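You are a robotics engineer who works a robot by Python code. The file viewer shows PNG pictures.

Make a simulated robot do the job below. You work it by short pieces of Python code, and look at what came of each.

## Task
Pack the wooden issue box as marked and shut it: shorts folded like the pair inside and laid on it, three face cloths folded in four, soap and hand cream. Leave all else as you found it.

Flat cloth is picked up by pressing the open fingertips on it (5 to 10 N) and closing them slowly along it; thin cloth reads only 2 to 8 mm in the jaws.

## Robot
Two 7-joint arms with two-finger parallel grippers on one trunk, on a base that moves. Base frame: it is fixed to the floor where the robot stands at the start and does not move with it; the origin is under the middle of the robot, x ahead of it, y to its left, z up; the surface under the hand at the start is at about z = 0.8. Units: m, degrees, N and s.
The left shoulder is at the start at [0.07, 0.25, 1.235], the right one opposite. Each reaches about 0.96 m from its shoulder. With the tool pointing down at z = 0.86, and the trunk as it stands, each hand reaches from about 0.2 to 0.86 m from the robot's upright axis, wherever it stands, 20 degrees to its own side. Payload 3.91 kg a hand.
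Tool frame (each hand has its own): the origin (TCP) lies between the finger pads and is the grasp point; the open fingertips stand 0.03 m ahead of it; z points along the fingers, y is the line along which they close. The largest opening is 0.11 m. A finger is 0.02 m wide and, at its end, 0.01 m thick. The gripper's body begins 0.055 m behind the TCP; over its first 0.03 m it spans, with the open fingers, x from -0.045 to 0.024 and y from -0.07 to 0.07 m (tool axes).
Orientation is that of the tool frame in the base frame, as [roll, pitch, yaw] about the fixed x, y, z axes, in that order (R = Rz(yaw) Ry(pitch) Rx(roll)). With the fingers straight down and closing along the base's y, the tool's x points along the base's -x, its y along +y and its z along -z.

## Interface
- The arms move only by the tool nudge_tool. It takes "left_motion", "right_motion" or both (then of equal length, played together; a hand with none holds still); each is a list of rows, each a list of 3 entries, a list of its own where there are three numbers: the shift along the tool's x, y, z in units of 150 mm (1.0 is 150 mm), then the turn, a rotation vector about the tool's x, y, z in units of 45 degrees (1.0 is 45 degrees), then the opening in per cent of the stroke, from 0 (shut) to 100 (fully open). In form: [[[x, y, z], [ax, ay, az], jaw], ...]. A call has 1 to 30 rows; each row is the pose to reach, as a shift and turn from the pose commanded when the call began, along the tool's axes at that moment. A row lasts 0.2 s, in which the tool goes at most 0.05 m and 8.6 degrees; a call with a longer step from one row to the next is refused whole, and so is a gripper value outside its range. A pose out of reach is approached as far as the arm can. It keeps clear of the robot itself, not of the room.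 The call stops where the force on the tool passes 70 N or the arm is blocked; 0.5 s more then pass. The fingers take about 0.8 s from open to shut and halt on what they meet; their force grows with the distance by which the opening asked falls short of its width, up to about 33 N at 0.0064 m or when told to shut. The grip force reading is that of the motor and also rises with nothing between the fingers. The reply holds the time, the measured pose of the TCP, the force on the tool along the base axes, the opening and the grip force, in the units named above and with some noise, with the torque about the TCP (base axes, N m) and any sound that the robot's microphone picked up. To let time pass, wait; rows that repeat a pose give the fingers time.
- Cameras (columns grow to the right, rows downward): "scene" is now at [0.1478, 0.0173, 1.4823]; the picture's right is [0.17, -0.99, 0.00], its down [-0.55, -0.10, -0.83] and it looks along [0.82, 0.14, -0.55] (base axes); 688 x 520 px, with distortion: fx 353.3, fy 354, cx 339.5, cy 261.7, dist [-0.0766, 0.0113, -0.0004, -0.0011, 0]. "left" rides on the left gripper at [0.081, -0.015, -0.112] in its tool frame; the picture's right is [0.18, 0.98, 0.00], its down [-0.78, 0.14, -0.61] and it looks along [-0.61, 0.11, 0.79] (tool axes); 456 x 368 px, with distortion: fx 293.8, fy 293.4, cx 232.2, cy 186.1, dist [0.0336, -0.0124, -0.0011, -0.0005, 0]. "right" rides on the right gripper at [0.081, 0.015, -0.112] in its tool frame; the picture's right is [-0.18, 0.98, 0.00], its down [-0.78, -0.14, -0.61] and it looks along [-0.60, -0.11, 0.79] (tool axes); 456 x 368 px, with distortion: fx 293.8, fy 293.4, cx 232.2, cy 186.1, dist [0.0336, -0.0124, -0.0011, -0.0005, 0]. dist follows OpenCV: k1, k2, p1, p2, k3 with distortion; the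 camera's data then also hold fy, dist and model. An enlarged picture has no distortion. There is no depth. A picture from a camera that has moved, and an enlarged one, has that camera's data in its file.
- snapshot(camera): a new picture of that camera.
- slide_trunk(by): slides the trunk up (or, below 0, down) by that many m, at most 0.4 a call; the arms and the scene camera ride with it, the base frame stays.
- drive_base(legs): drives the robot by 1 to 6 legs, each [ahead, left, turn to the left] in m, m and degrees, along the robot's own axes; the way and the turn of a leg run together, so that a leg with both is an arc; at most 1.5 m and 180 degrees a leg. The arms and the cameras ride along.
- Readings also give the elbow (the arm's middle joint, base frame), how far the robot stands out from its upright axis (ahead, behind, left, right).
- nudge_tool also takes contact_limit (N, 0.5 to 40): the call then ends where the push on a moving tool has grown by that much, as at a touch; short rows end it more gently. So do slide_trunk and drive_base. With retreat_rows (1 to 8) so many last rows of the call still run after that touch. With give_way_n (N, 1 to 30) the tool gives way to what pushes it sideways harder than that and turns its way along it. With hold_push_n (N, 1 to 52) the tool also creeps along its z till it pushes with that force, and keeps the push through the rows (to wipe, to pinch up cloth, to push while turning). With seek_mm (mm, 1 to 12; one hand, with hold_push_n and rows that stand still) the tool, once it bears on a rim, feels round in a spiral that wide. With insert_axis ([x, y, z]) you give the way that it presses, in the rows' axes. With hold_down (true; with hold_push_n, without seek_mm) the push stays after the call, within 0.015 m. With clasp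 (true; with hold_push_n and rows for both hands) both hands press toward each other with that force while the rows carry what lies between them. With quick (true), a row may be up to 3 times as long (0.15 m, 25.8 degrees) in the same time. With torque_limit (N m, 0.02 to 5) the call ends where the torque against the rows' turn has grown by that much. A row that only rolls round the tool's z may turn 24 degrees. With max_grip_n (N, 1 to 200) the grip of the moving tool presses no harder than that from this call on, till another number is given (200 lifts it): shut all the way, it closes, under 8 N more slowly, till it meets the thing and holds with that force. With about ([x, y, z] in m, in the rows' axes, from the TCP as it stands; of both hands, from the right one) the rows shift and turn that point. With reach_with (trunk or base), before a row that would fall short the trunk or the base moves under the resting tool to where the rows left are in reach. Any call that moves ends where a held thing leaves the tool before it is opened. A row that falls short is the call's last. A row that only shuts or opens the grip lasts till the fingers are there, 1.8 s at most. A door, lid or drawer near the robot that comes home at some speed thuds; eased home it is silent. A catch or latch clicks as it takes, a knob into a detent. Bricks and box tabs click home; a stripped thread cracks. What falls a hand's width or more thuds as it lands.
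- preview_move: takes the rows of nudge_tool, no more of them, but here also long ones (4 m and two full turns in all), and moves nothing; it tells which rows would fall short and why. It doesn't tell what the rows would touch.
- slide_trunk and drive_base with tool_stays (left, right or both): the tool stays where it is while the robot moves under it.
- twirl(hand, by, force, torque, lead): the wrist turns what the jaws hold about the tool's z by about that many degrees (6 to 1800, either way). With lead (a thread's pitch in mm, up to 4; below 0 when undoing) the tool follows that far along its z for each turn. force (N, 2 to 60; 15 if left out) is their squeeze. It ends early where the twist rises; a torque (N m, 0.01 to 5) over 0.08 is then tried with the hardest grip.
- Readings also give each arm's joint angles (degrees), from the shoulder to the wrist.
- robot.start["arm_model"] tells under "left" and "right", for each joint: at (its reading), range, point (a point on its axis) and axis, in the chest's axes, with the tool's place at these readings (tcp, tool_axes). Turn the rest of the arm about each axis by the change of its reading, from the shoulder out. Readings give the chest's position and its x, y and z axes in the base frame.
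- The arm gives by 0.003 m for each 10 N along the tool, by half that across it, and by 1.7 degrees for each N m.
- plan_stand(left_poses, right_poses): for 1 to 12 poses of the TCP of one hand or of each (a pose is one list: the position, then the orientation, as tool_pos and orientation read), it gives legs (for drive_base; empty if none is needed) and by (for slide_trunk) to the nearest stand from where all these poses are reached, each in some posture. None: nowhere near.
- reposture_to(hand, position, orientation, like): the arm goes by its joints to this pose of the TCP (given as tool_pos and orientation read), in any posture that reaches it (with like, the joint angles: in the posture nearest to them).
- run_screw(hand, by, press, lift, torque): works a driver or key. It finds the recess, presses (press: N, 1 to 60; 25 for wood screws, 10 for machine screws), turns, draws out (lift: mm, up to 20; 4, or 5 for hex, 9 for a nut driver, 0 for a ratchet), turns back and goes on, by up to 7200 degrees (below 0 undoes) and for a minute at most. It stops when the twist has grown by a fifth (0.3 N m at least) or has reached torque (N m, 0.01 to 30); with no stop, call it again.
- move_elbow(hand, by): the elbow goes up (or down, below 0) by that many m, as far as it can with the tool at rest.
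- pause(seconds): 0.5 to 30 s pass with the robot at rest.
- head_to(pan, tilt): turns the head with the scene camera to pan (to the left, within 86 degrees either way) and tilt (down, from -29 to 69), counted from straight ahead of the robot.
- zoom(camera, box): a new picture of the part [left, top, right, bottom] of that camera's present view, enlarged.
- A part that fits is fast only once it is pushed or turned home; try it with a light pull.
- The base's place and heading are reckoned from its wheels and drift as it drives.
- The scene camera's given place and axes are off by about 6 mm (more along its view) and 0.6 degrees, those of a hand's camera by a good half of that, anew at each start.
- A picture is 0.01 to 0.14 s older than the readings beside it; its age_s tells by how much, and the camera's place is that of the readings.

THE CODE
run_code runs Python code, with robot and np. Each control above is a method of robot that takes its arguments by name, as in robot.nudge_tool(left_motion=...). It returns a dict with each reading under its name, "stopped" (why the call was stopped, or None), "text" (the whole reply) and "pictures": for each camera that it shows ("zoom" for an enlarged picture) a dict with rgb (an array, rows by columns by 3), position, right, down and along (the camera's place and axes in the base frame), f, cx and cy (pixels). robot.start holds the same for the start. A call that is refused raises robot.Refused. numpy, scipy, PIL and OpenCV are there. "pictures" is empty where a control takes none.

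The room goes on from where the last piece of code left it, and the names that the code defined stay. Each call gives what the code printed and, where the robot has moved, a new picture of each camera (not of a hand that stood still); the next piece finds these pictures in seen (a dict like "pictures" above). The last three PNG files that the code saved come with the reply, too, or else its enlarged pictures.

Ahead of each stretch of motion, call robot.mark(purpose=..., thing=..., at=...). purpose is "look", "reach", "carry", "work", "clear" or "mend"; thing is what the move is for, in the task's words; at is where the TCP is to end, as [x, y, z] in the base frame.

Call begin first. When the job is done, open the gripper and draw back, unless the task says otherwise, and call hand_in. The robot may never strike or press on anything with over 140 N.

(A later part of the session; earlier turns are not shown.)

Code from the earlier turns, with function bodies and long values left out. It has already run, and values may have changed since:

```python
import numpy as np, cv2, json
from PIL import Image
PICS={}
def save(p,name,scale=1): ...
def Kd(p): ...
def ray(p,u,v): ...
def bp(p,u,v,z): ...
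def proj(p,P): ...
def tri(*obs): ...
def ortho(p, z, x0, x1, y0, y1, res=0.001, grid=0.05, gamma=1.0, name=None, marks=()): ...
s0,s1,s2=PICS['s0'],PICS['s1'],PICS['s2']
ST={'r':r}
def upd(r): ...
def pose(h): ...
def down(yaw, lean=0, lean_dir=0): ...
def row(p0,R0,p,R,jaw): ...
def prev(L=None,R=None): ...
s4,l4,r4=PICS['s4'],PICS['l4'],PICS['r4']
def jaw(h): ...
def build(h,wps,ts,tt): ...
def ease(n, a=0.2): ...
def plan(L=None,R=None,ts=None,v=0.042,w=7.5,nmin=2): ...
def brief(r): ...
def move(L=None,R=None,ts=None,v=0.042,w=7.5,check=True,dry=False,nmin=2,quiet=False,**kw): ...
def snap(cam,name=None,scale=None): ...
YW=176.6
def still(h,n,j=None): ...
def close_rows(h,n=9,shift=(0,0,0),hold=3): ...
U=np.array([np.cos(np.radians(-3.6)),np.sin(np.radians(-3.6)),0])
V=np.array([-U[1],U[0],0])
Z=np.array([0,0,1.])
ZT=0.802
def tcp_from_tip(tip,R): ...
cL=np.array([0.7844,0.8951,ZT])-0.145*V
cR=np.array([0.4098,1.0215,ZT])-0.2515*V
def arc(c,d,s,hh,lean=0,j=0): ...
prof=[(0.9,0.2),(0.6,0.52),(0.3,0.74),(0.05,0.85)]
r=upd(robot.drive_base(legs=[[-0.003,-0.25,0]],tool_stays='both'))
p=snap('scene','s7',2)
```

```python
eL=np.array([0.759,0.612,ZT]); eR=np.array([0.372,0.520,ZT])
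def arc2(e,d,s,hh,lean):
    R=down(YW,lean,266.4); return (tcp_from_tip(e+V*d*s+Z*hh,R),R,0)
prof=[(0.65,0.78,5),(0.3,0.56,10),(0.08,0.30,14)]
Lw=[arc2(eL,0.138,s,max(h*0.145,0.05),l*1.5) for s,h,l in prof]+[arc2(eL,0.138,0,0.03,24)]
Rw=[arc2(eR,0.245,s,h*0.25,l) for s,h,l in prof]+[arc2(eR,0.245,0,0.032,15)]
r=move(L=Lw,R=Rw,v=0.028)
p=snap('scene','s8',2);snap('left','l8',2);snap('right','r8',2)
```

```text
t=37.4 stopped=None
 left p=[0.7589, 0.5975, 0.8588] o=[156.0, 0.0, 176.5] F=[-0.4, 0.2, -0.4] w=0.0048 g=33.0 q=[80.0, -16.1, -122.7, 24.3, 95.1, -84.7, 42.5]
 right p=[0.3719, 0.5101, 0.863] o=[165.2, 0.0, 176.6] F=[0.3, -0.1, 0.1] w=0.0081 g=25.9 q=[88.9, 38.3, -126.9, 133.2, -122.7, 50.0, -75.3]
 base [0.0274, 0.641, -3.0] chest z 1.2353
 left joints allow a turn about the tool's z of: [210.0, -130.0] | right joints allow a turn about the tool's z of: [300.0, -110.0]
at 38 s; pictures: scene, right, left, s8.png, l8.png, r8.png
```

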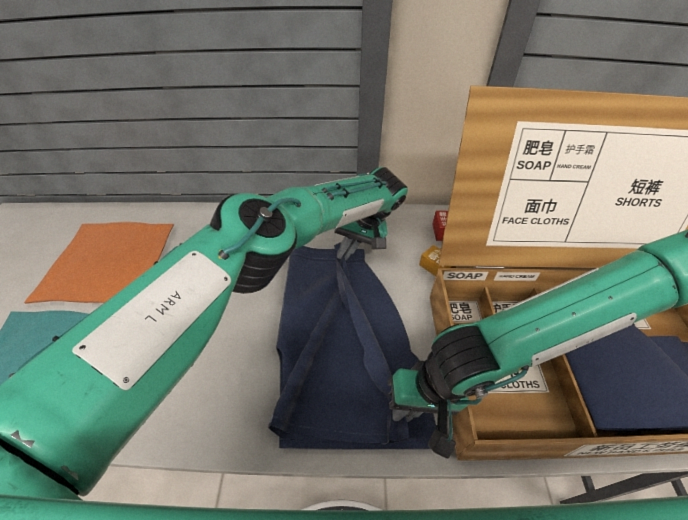

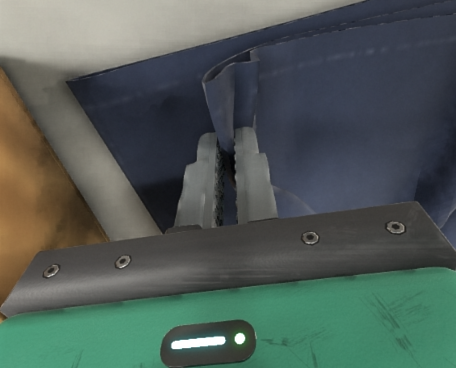

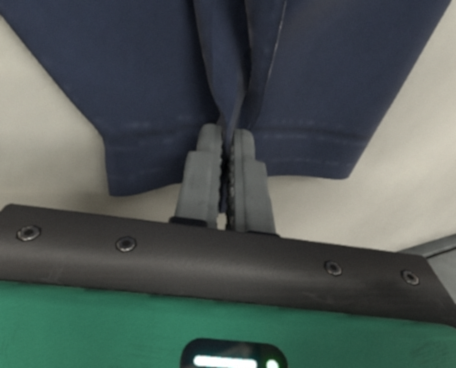

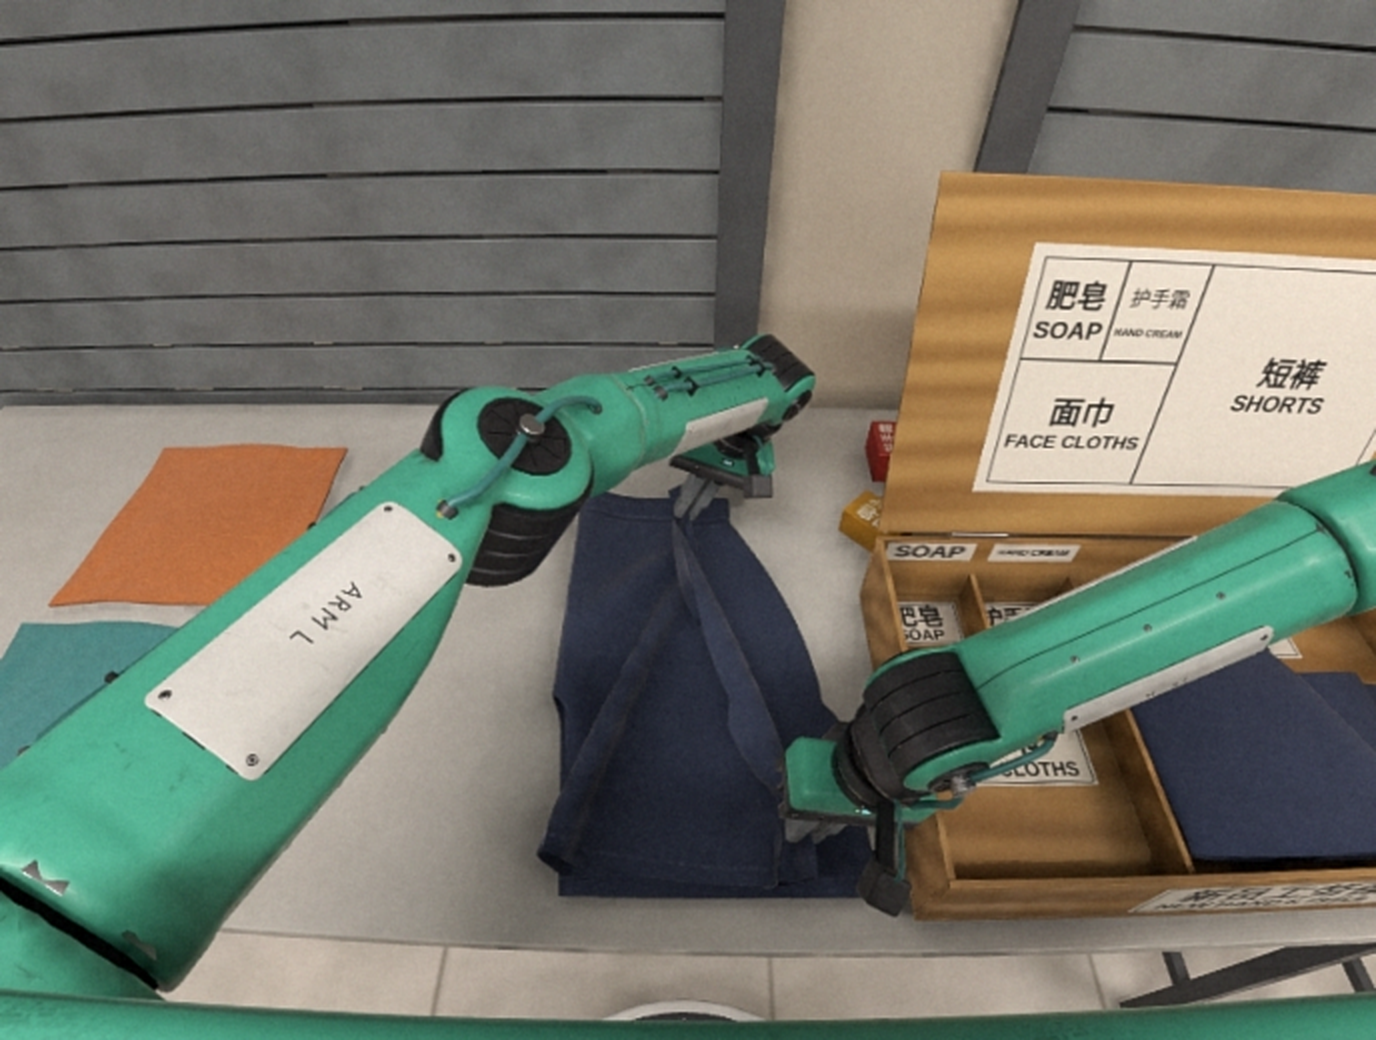

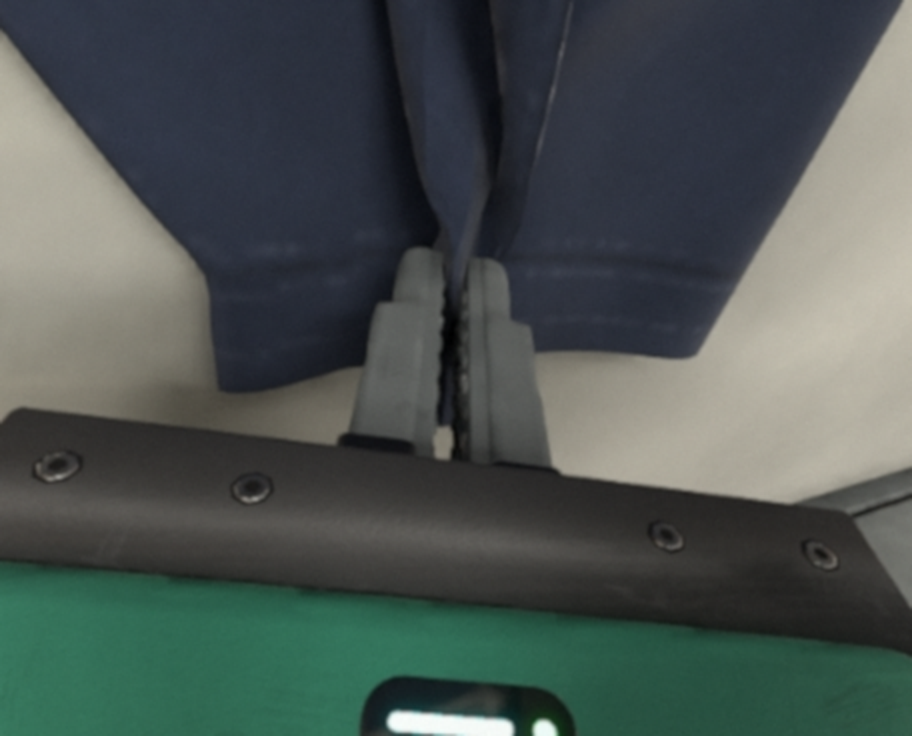

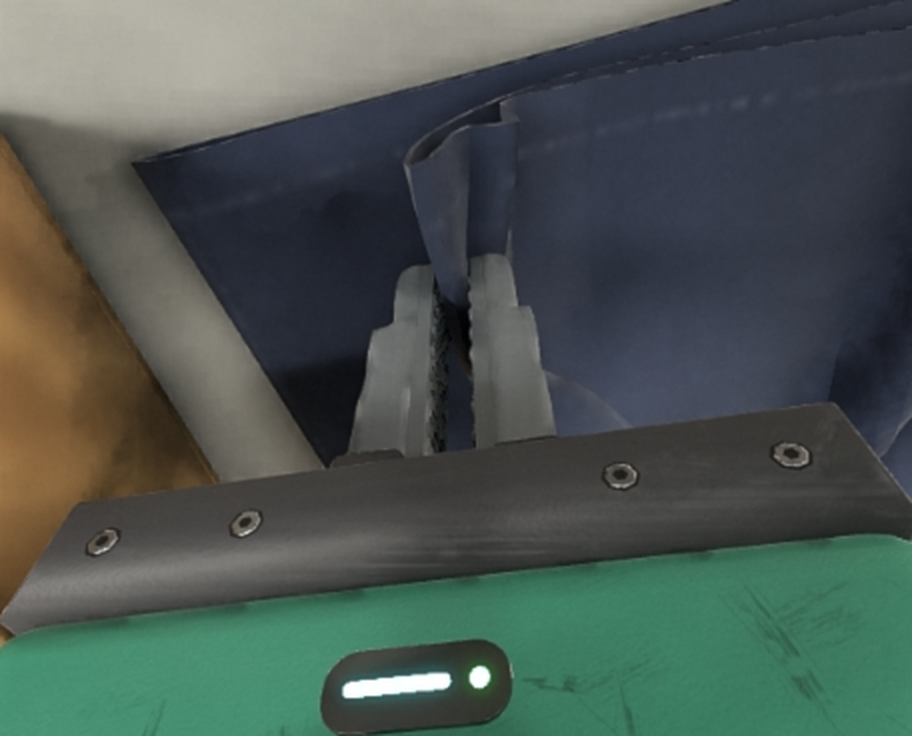

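```python
def zoomg(box,name,g=0.55,cam='scene',sc=2):
    z=robot.zoom(camera=cam,box=box)['pictures']['zoom']; PICS[name]=z
    im=Image.fromarray((255*(z['rgb']/255.)**g).astype(np.uint8)); im.resize((int(im.width*sc),int(im.height*sc)),Image.LANCZOS).save(name+'.png'); return z
z=zoomg([240,225,470,460],'z8')
```

```text
at 38 s; pictures: z8.png
```

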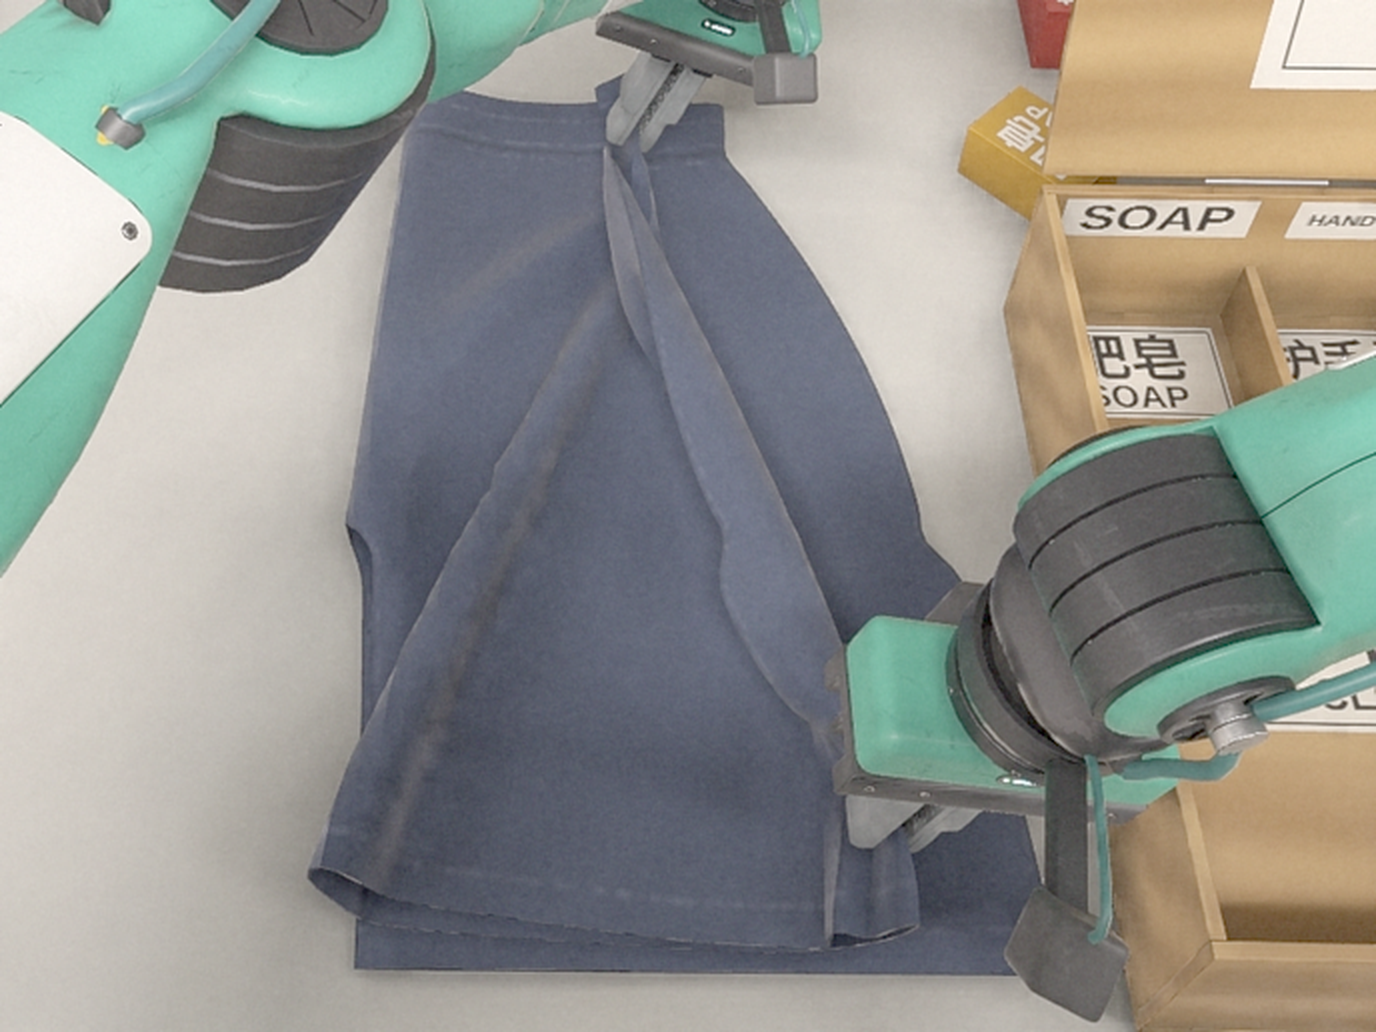

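```python
def vert(p,bot,top,z0=0.80):
    B=bp(p,*bot,z0); zs=np.linspace(z0,z0+0.5,1001)
    e=[np.linalg.norm(proj(p,[B[0],B[1],z])[0]-np.array(top)) for z in zs]; i=int(np.argmin(e)); return B,zs[i],e[i]
print(vert(s4,(596,454.5),(630,437.5)),vert(s4,(535,299),(552.5,268)))
print(vert(s2,(122,383),(91.5,364.5)))
s8=PICS['s8'];print(vert(s8,(459,459),(477,441)),vert(s8,(431,296),(440,268)))
```

```text
(array([0.2955, 0.4279, 0.8   ]), np.float64(0.8975000000000001), np.float64(1.0143963764401556)) (array([0.6321, 0.4057, 0.8   ]), np.float64(0.905), np.float64(3.24157500388222))
(array([0.2927, 0.403 , 0.8   ]), np.float64(0.9), np.float64(1.8978548484216102))
(array([0.2947, 0.4206, 0.8   ]), np.float64(0.907), np.float64(1.5310255227533902)) (array([0.6387, 0.3963, 0.8   ]), np.float64(0.8995000000000001), np.float64(0.09142155514882593))
at 38 s; pictures: none, as the robot has not moved
```

```python
def W(tip,yaw=None,lean=0,ldir=266.4,j=0):
    R=down(YW if yaw is None else yaw,lean,ldir); return (tcp_from_tip(tip,R),R,j)
r=move(L=[W([0.759,0.608,0.822],lean=20,j=0.0)],R=[W([0.361,0.512,0.826],lean=3,j=0.0)],v=0.015,w=5,quiet=True)
Lw=[W([0.759,0.606,0.819],lean=20,j=0.022),W([0.757,0.575,0.817],lean=16,j=0.024),W([0.755,0.545,0.819],lean=10,j=0.026)]
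Rw=[W([0.361,0.510,0.824],lean=0,j=0.024),W([0.360,0.485,0.822],lean=-4,j=0.024),W([0.359,0.458,0.823],lean=-7,j=0.024)]
r=move(L=Lw,R=Rw,ts=[3,6,9],v=0.009,w=4,nmin=10,contact_limit=8)
z=zoomg([240,225,470,460],'z9')
```

```text
t=43.4 stopped=None
 left p=[0.7547, 0.5409, 0.8487] o=[170.0, 0.3, 176.5] F=[-0.1, 0.2, -0.3] w=0.0244 g=0.2 q=[77.5, -17.4, -112.3, 21.3, 94.7, -78.2, 40.5]
 right p=[0.3589, 0.4624, 0.8522] o=[-172.9, -0.2, 176.6] F=[-0.2, -0.1, 0.0] w=0.0235 g=0.0 q=[89.6, 32.2, -128.8, 132.7, -116.7, 69.5, -72.6]
 base [0.0274, 0.641, -3.0] chest z 1.2358
 left joints allow a turn about the tool's z of: [210.0, -130.0] | right joints allow a turn about the tool's z of: [280.0, -110.0]
at 43 s; pictures: scene, right, left, z9.png
```

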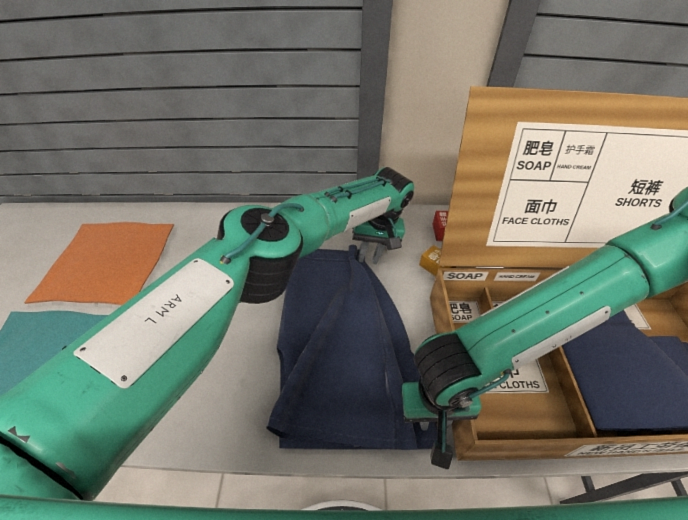

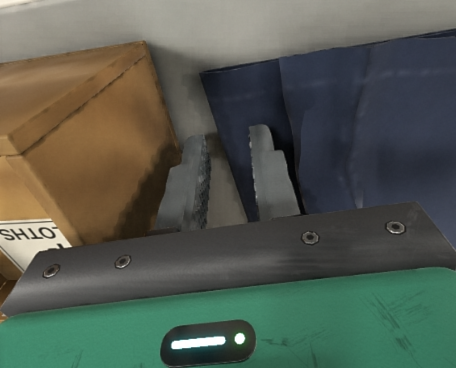

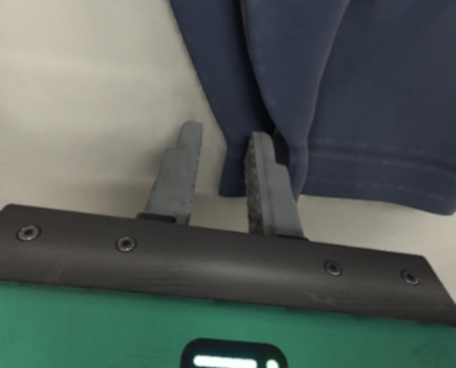

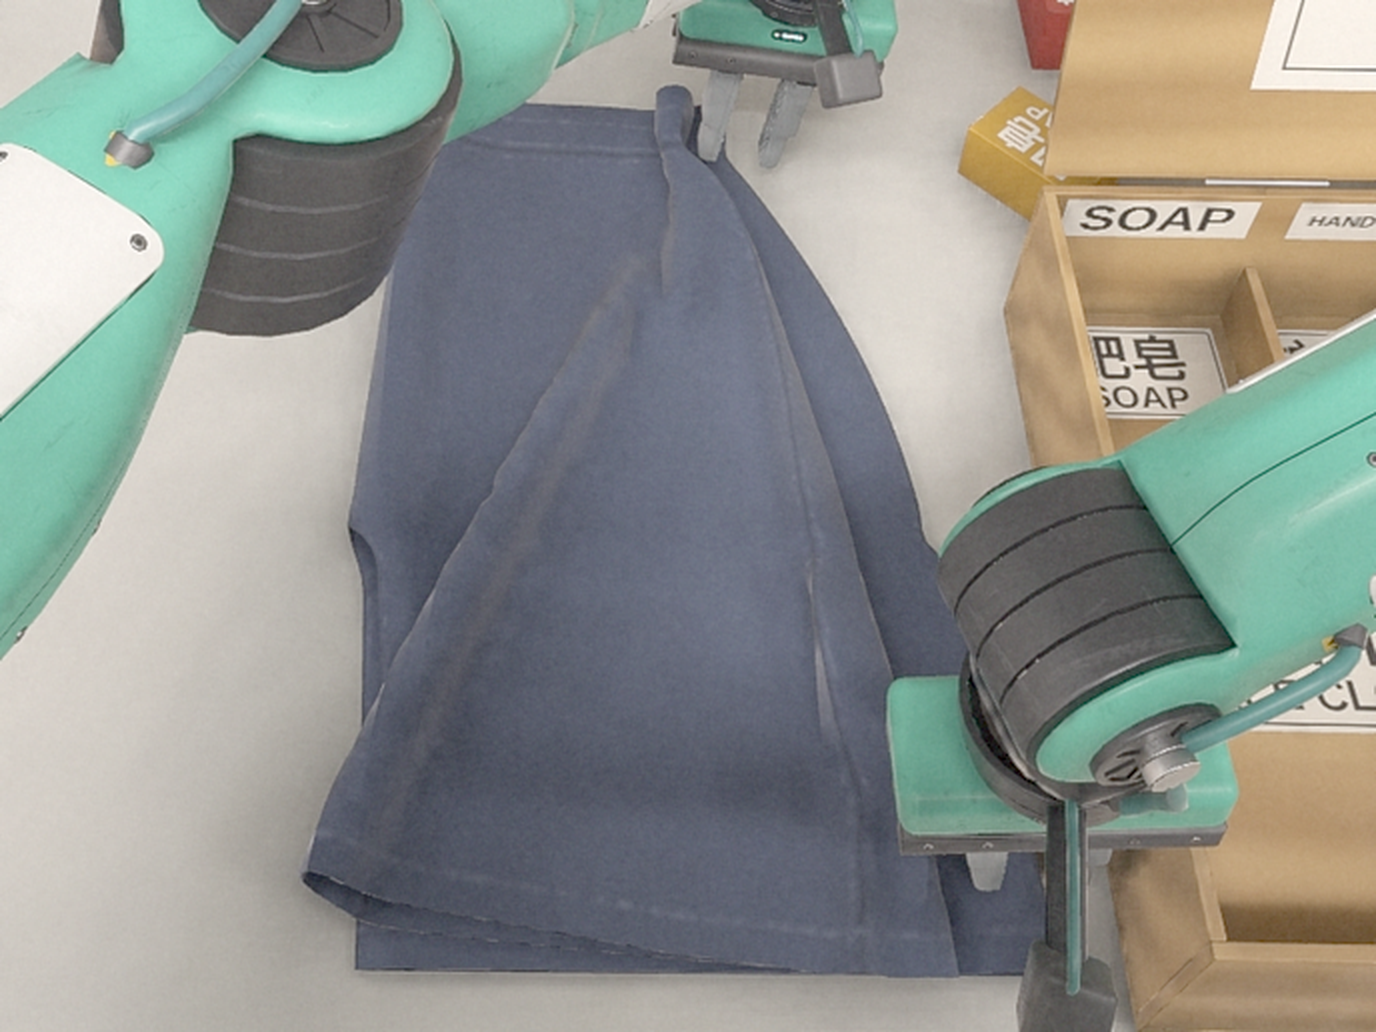

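```python
robot.mark(purpose="clear",thing="shorts",at=[0.66,0.70,1.02])
Lw=[W([0.755,0.538,0.86],lean=6,j=0.03),W([0.72,0.60,0.95],lean=0,j=0.04),W([0.66,0.70,0.99],j=0.05)]
Rw=[W([0.36,0.46,0.87],lean=-3,j=0.03),W([0.38,0.47,0.95],j=0.04),W([0.42,0.47,0.99],j=0.05)]
r=move(L=Lw,R=Rw)
z=zoomg([240,225,470,460],'z10'); s10=snap('scene','s10')
snap('left','l10');snap('right','r10')
```

```text
t=46.7 stopped=None
 left p=[0.6604, 0.6988, 1.0198] o=[-179.9, 0.0, 176.7] F=[-0.1, 0.2, -0.1] w=0.0504 g=0.1 q=[100.0, 25.0, -107.7, 89.7, 99.2, -76.6, 61.8]
 right p=[0.4202, 0.4705, 1.0203] o=[-179.9, 0.4, 176.5] F=[-0.2, 0.0, 0.0] w=0.0507 g=0.1 q=[109.0, 41.1, -115.0, 134.1, -88.6, 71.6, -89.7]
 base [0.0274, 0.6411, -3.0] chest z 1.2349
 left joints allow a turn about the tool's z of: [230.0, -110.0] | right joints allow a turn about the tool's z of: [260.0, -80.0]
at 47 s; pictures: scene, right, left, z10.png
```

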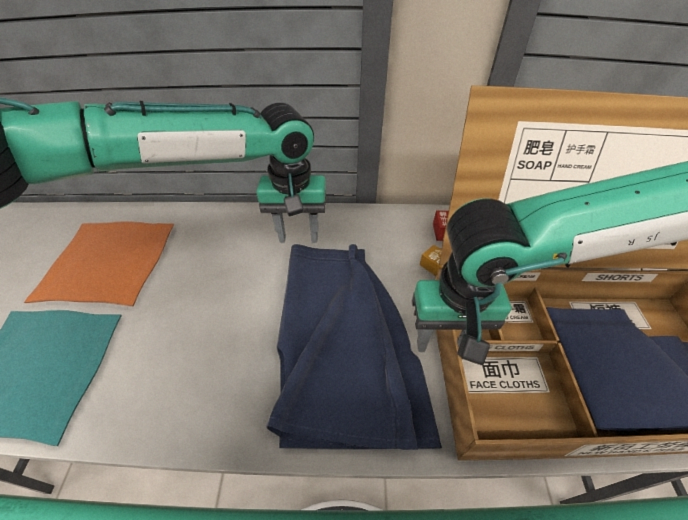

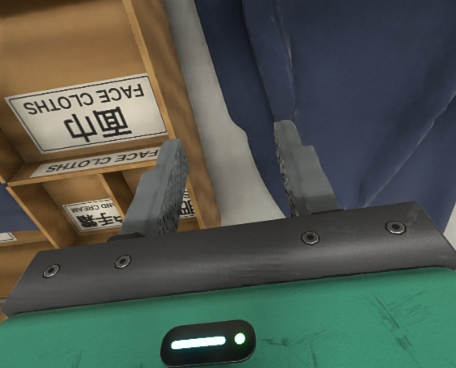

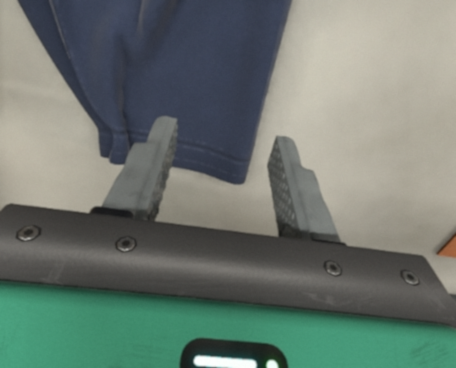

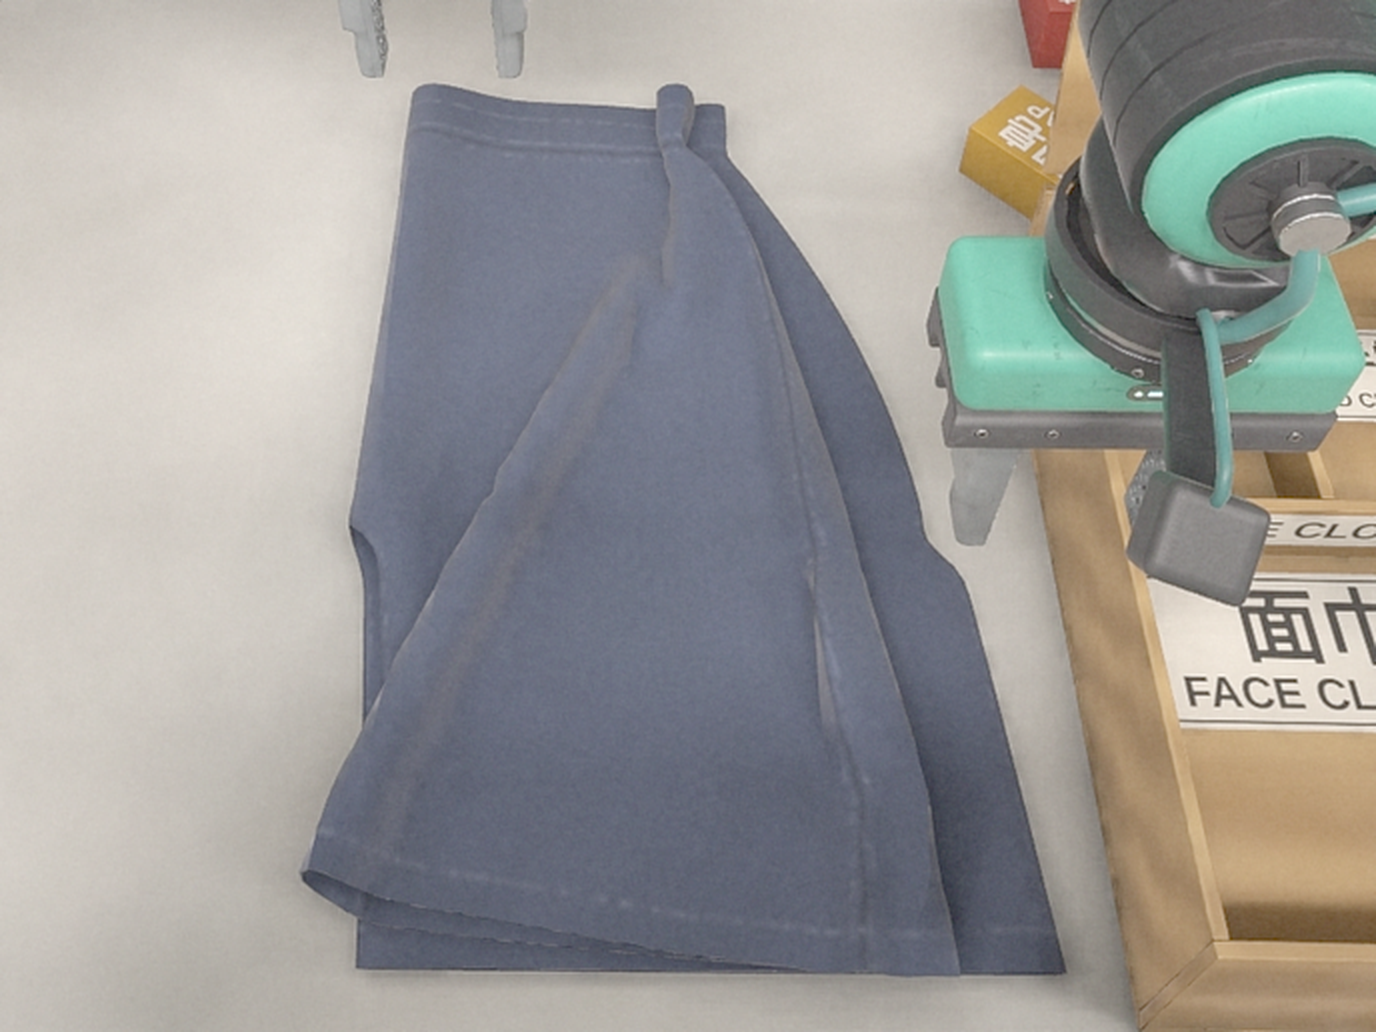

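```python
z10=PICS['z10']
ortho(z10,0.812,0.28,0.86,0.38,0.82,res=0.0006,grid=0.02,gamma=0.55,name='o10')
zoomg([180,0,456,220],'zr10',cam='right',sc=2.5)
zoomg([20,0,320,220],'zl10',cam='left',sc=2.5)
```

```text
at 47 s; pictures: o10.png, zr10.png, zl10.png
```

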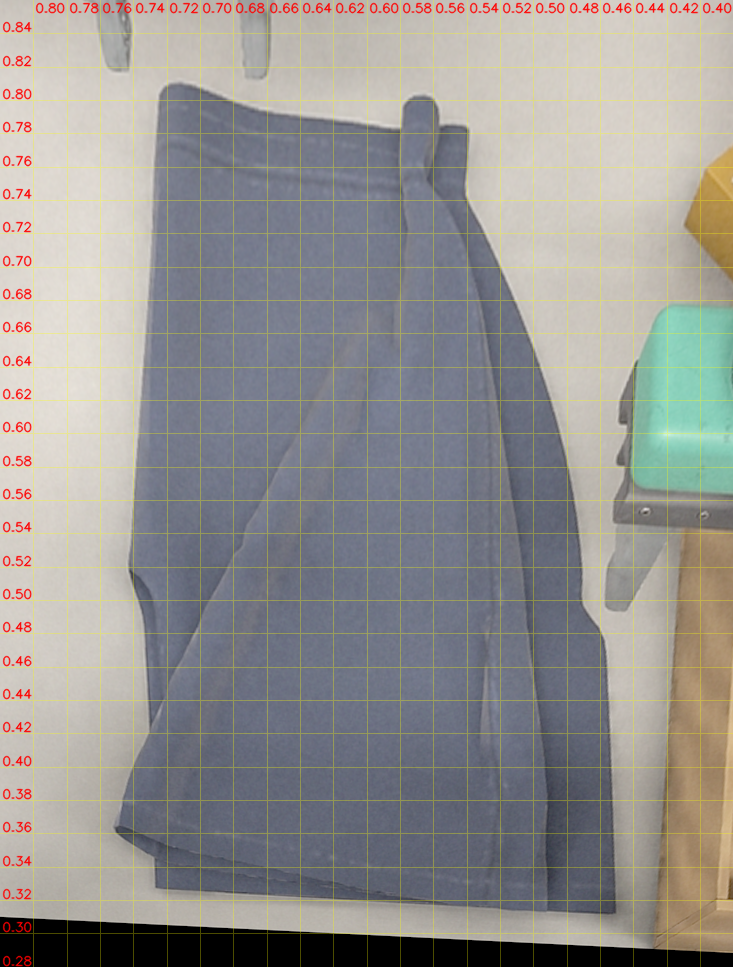

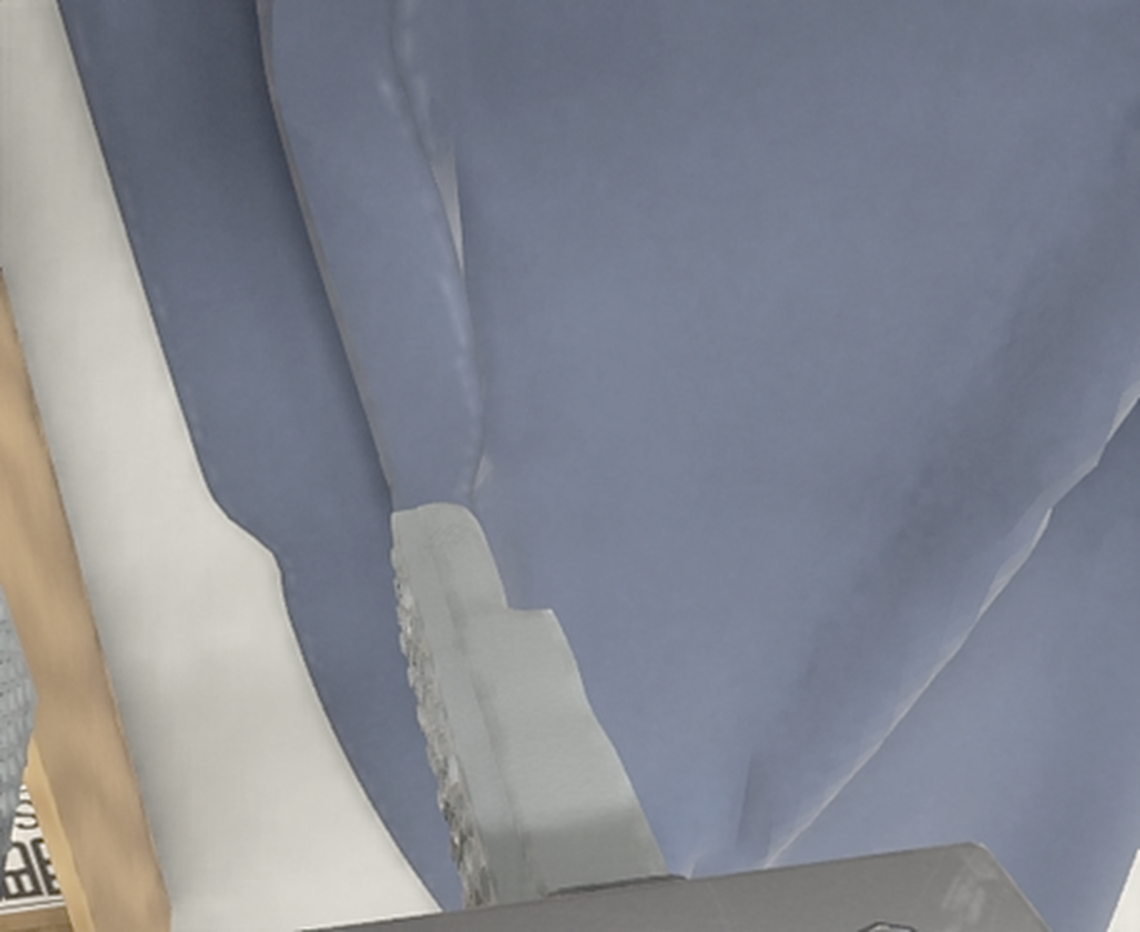

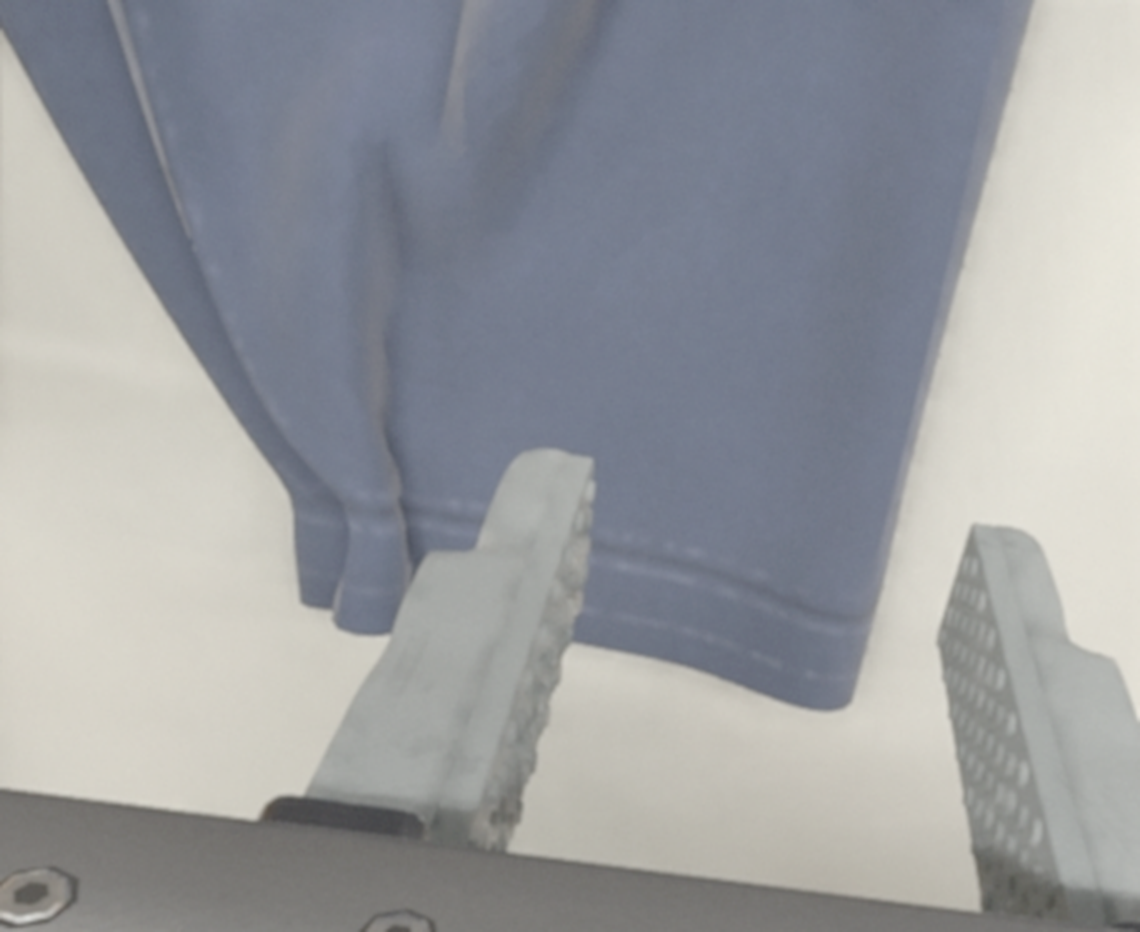

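```python
robot.mark(purpose="mend",thing="shorts (upper leg's side seam)",at=[0.465,0.525,0.838])
r=move(R=[W([0.46,0.52,0.88],j=0.036),W([0.465,0.526,0.822],j=0.034)],quiet=True)
snap('right','r11',2)
r=move(R=[W([0.465,0.526,0.803],j=0.034)],v=0.003,contact_limit=1.2,check=False)
snap('right','r12',2)
```

```text
t=49.8 stopped=stopped in row 5 (right hand): the force on the tool changed by as much as was asked; the commanded pose now lies on the row's line, as far along as the tool got
 left p=[0.6607, 0.6993, 1.0196] o=[-179.9, 0.0, 176.7] F=[0.0, 0.0, -0.2] w=0.0504 g=0.2 q=[100.1, 25.0, -107.9, 89.7, 99.3, -76.4, 61.8]
 right p=[0.4648, 0.5269, 0.8464] o=[179.9, -0.1, 176.6] F=[0.2, 0.3, 0.0] w=0.0356 g=0.1 q=[89.9, 26.3, -122.8, 115.6, -105.8, 60.6, -85.9]
 base [0.0274, 0.641, -3.0] chest z 1.2355
 right joints allow a turn about the tool's z of: [270.0, -90.0] | stopped in row 5 (right hand): the force on the tool changed by as much as was asked; the commanded pose now lies on the row's line, as far along as the tool got
at 50 s; pictures: scene, right, r11.png, r12.png
```

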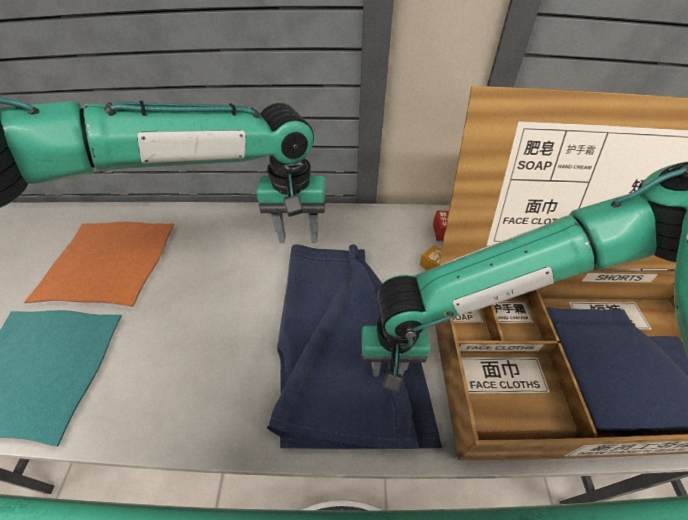

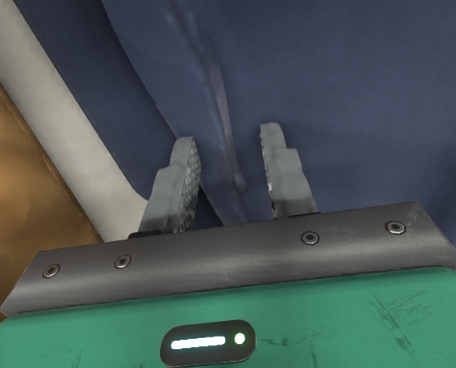

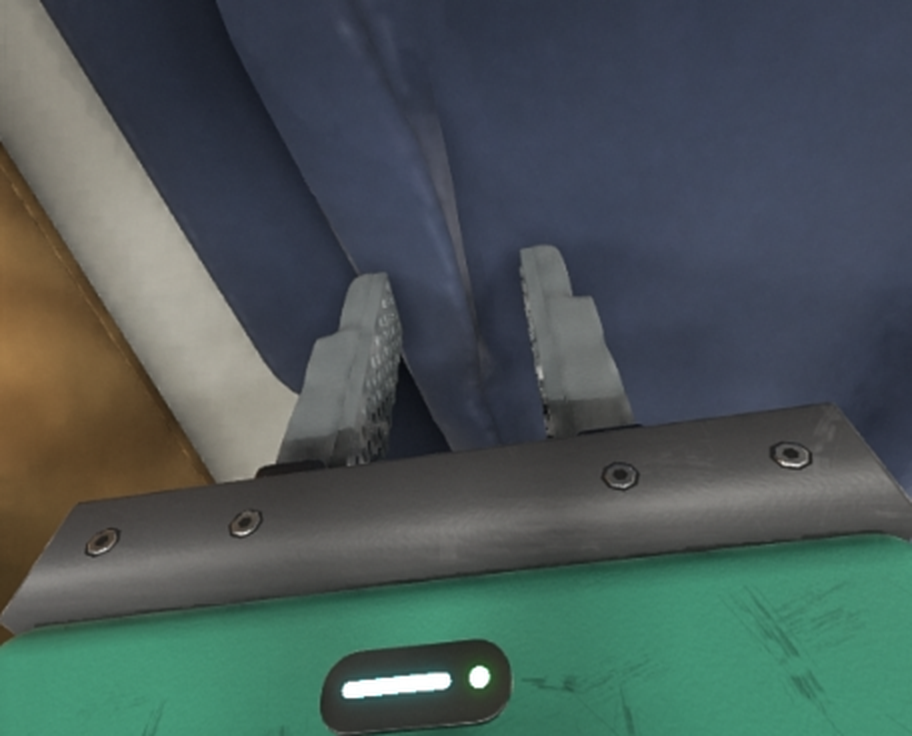

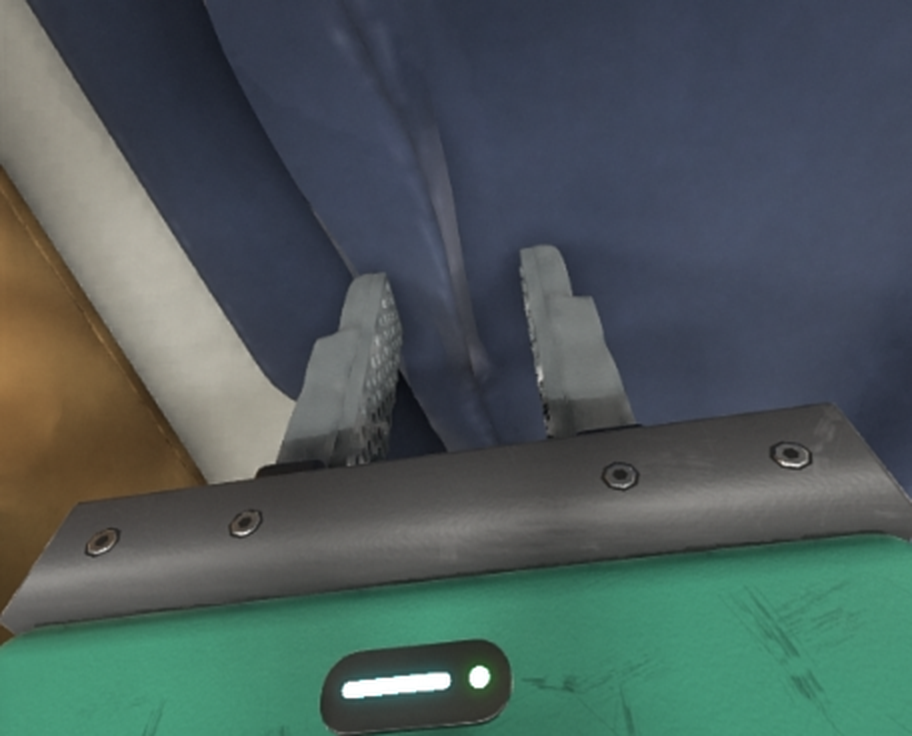

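```python
r=move(R=[W([0.465,0.527,0.8095],j=0.034)],v=0.004,check=False)
r=upd(robot.nudge_tool(right_motion=close_rows('right',n=6,hold=2))); ST['jaw_right']=0; brief(r)
r=move(R=[W([0.465,0.518,0.826],j=0)],v=0.008,check=False)
snap('right','r13',2); z=zoomg([240,225,470,460],'z13')
```

```text
t=50.6 stopped=None
 left p=[0.6607, 0.6994, 1.0197] o=[-179.8, 0.0, 176.7] F=[0.0, 0.0, -0.2] w=0.0504 g=0.2 q=[100.1, 25.0, -107.9, 89.7, 99.3, -76.4, 61.8]
 right p=[0.4647, 0.5262, 0.8397] o=[179.9, -0.1, 176.6] F=[0.2, 0.5, -0.4] w=0.0356 g=0.1 q=[89.2, 26.2, -123.1, 115.1, -106.5, 60.3, -85.9]
 base [0.0274, 0.641, -3.0] chest z 1.2355
 right joints allow a turn about the tool's z of: [270.0, -90.0]
t=58.4 stopped=None
 left p=[0.6605, 0.6993, 1.0198] o=[-179.9, 0.0, 176.7] F=[0.0, 0.0, -0.1] w=0.0504 g=0.0 q=[100.1, 25.0, -107.9, 89.7, 99.3, -76.4, 61.8]
 right p=[0.4646, 0.526, 0.8395] o=[179.9, -0.2, 176.6] F=[0.2, -0.3, 0.5] w=0.0025 g=32.9 q=[89.1, 26.2, -123.1, 115.0, -106.5, 60.3, -86.0]
 base [0.0274, 0.641, -3.0] chest z 1.2355
 right joints allow a turn about the tool's z of: [270.0, -90.0]
t=59.4 stopped=None
 left p=[0.6605, 0.6993, 1.0198] o=[-179.9, 0.0, 176.7] F=[0.3, 0.0, -0.2] w=0.0504 g=0.0 q=[100.1, 25.0, -107.9, 89.7, 99.3, -76.4, 61.8]
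 right p=[0.4649, 0.5182, 0.8563] o=[-179.6, 0.2, 176.6] F=[-0.4, 0.5, -0.2] w=0.0025 g=33.0 q=[91.0, 27.6, -122.7, 116.9, -105.5, 61.6, -86.2]
 base [0.0274, 0.641, -3.0] chest z 1.2355
 right joints allow a turn about the tool's z of: [270.0, -90.0]
at 60 s; pictures: scene, right, r13.png, z13.png
```

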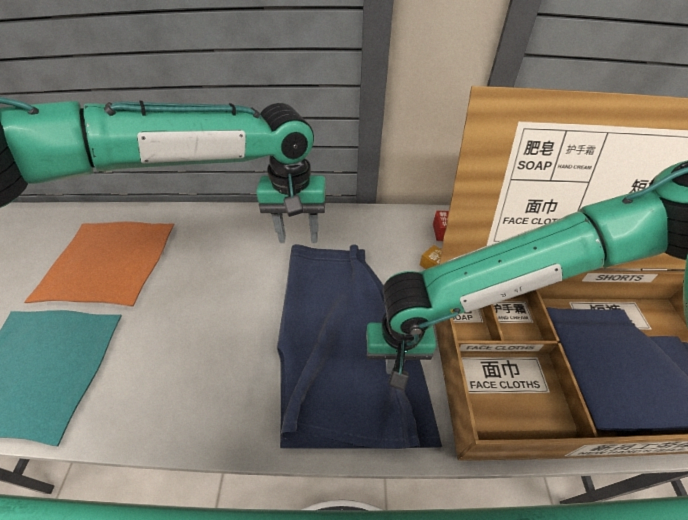

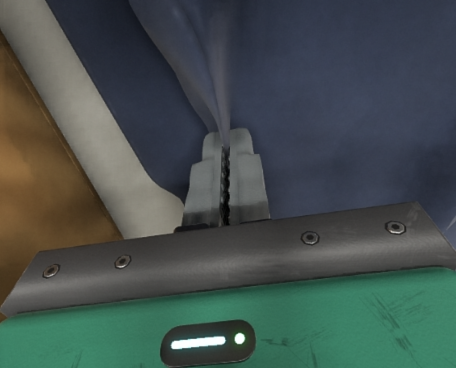

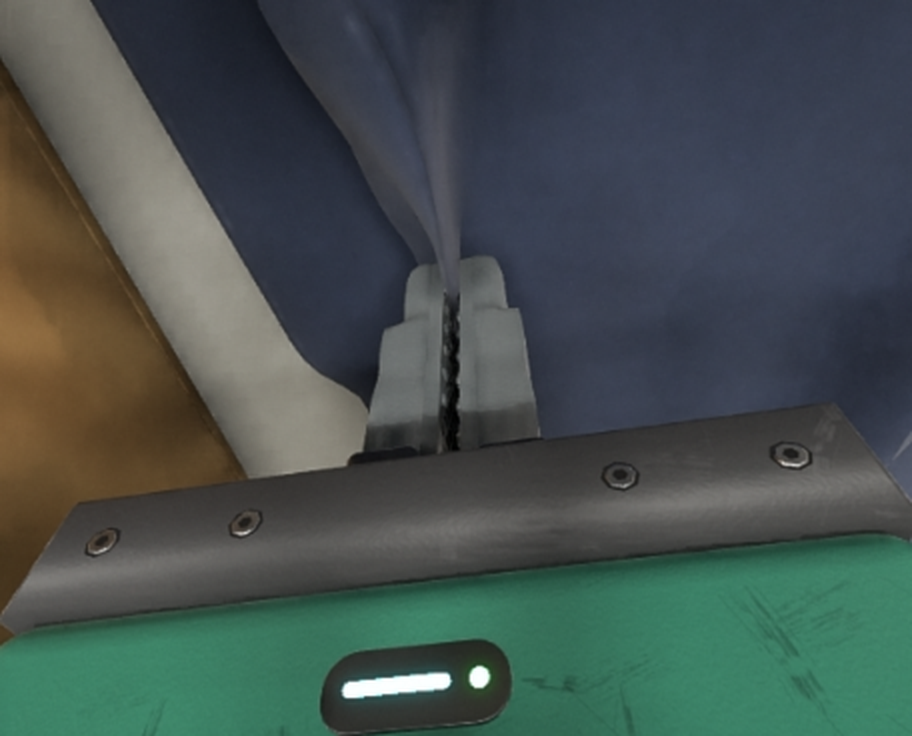

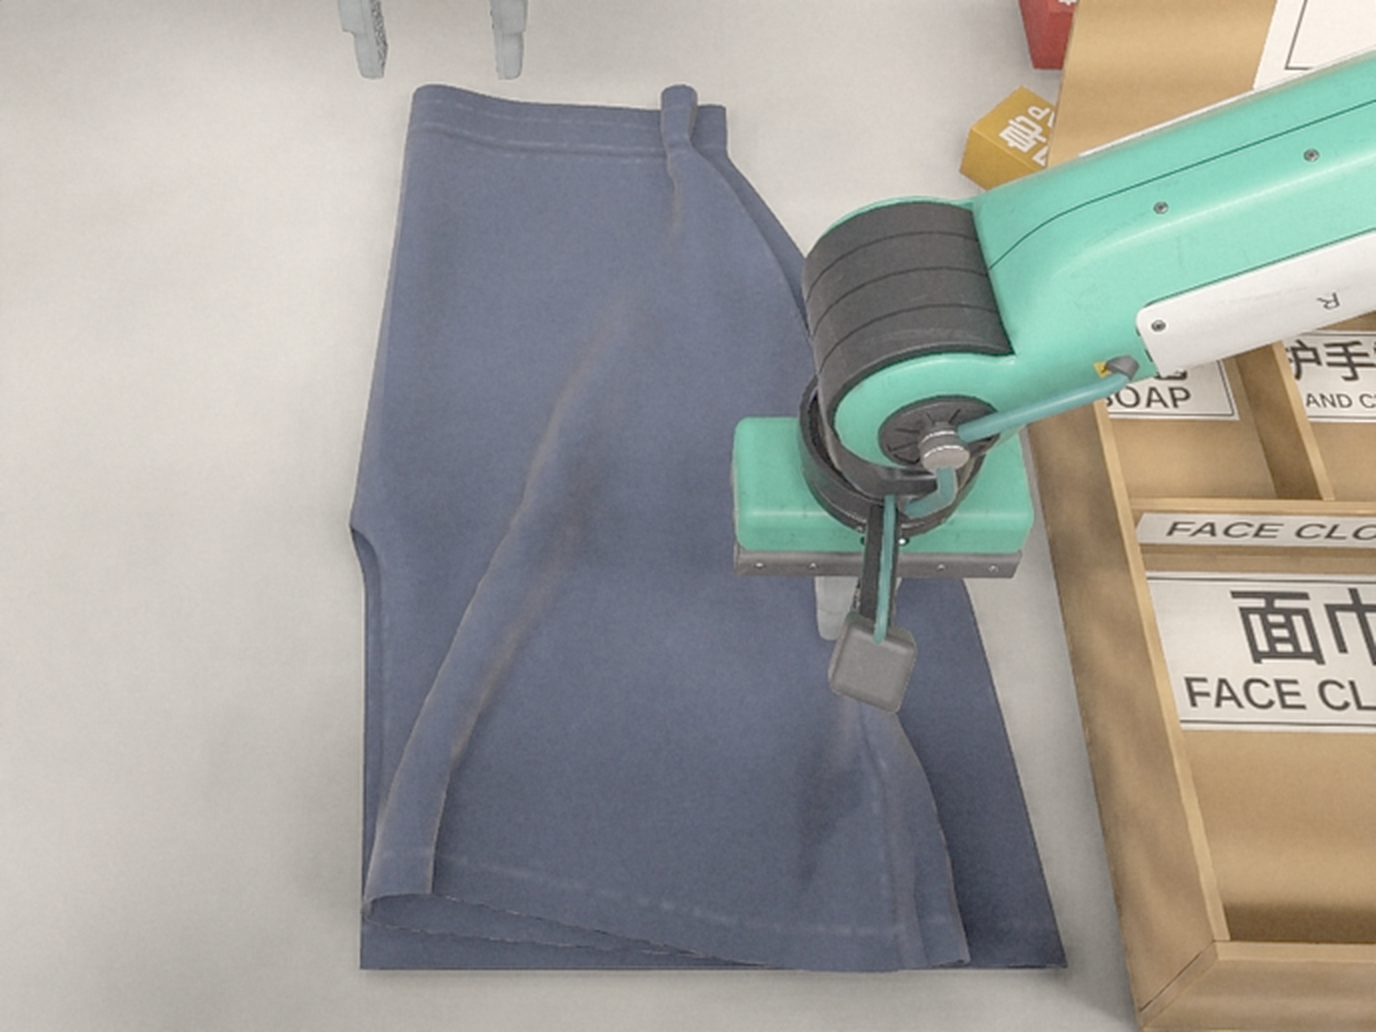

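```python
r=move(R=[W([0.458,0.478,0.826],lean=-4,j=0)],v=0.012,check=False)
snap('right','r14',2); z=zoomg([240,225,470,460],'z14')
```

```text
t=61.0 stopped=None
 left p=[0.6606, 0.6994, 1.0198] o=[-179.9, 0.0, 176.8] F=[0.3, -0.1, -0.2] w=0.0504 g=0.0 q=[100.1, 25.0, -107.9, 89.7, 99.3, -76.4, 61.8]
 right p=[0.4581, 0.4804, 0.8554] o=[-176.2, 0.1, 176.7] F=[0.8, 0.8, 0.0] w=0.0025 g=32.4 q=[92.3, 31.1, -125.0, 119.0, -106.4, 63.6, -87.7]
 base [0.0274, 0.6411, -3.0] chest z 1.2355
 right joints allow a turn about the tool's z of: [270.0, -90.0]
at 61 s; pictures: scene, right, r14.png, z14.png
```

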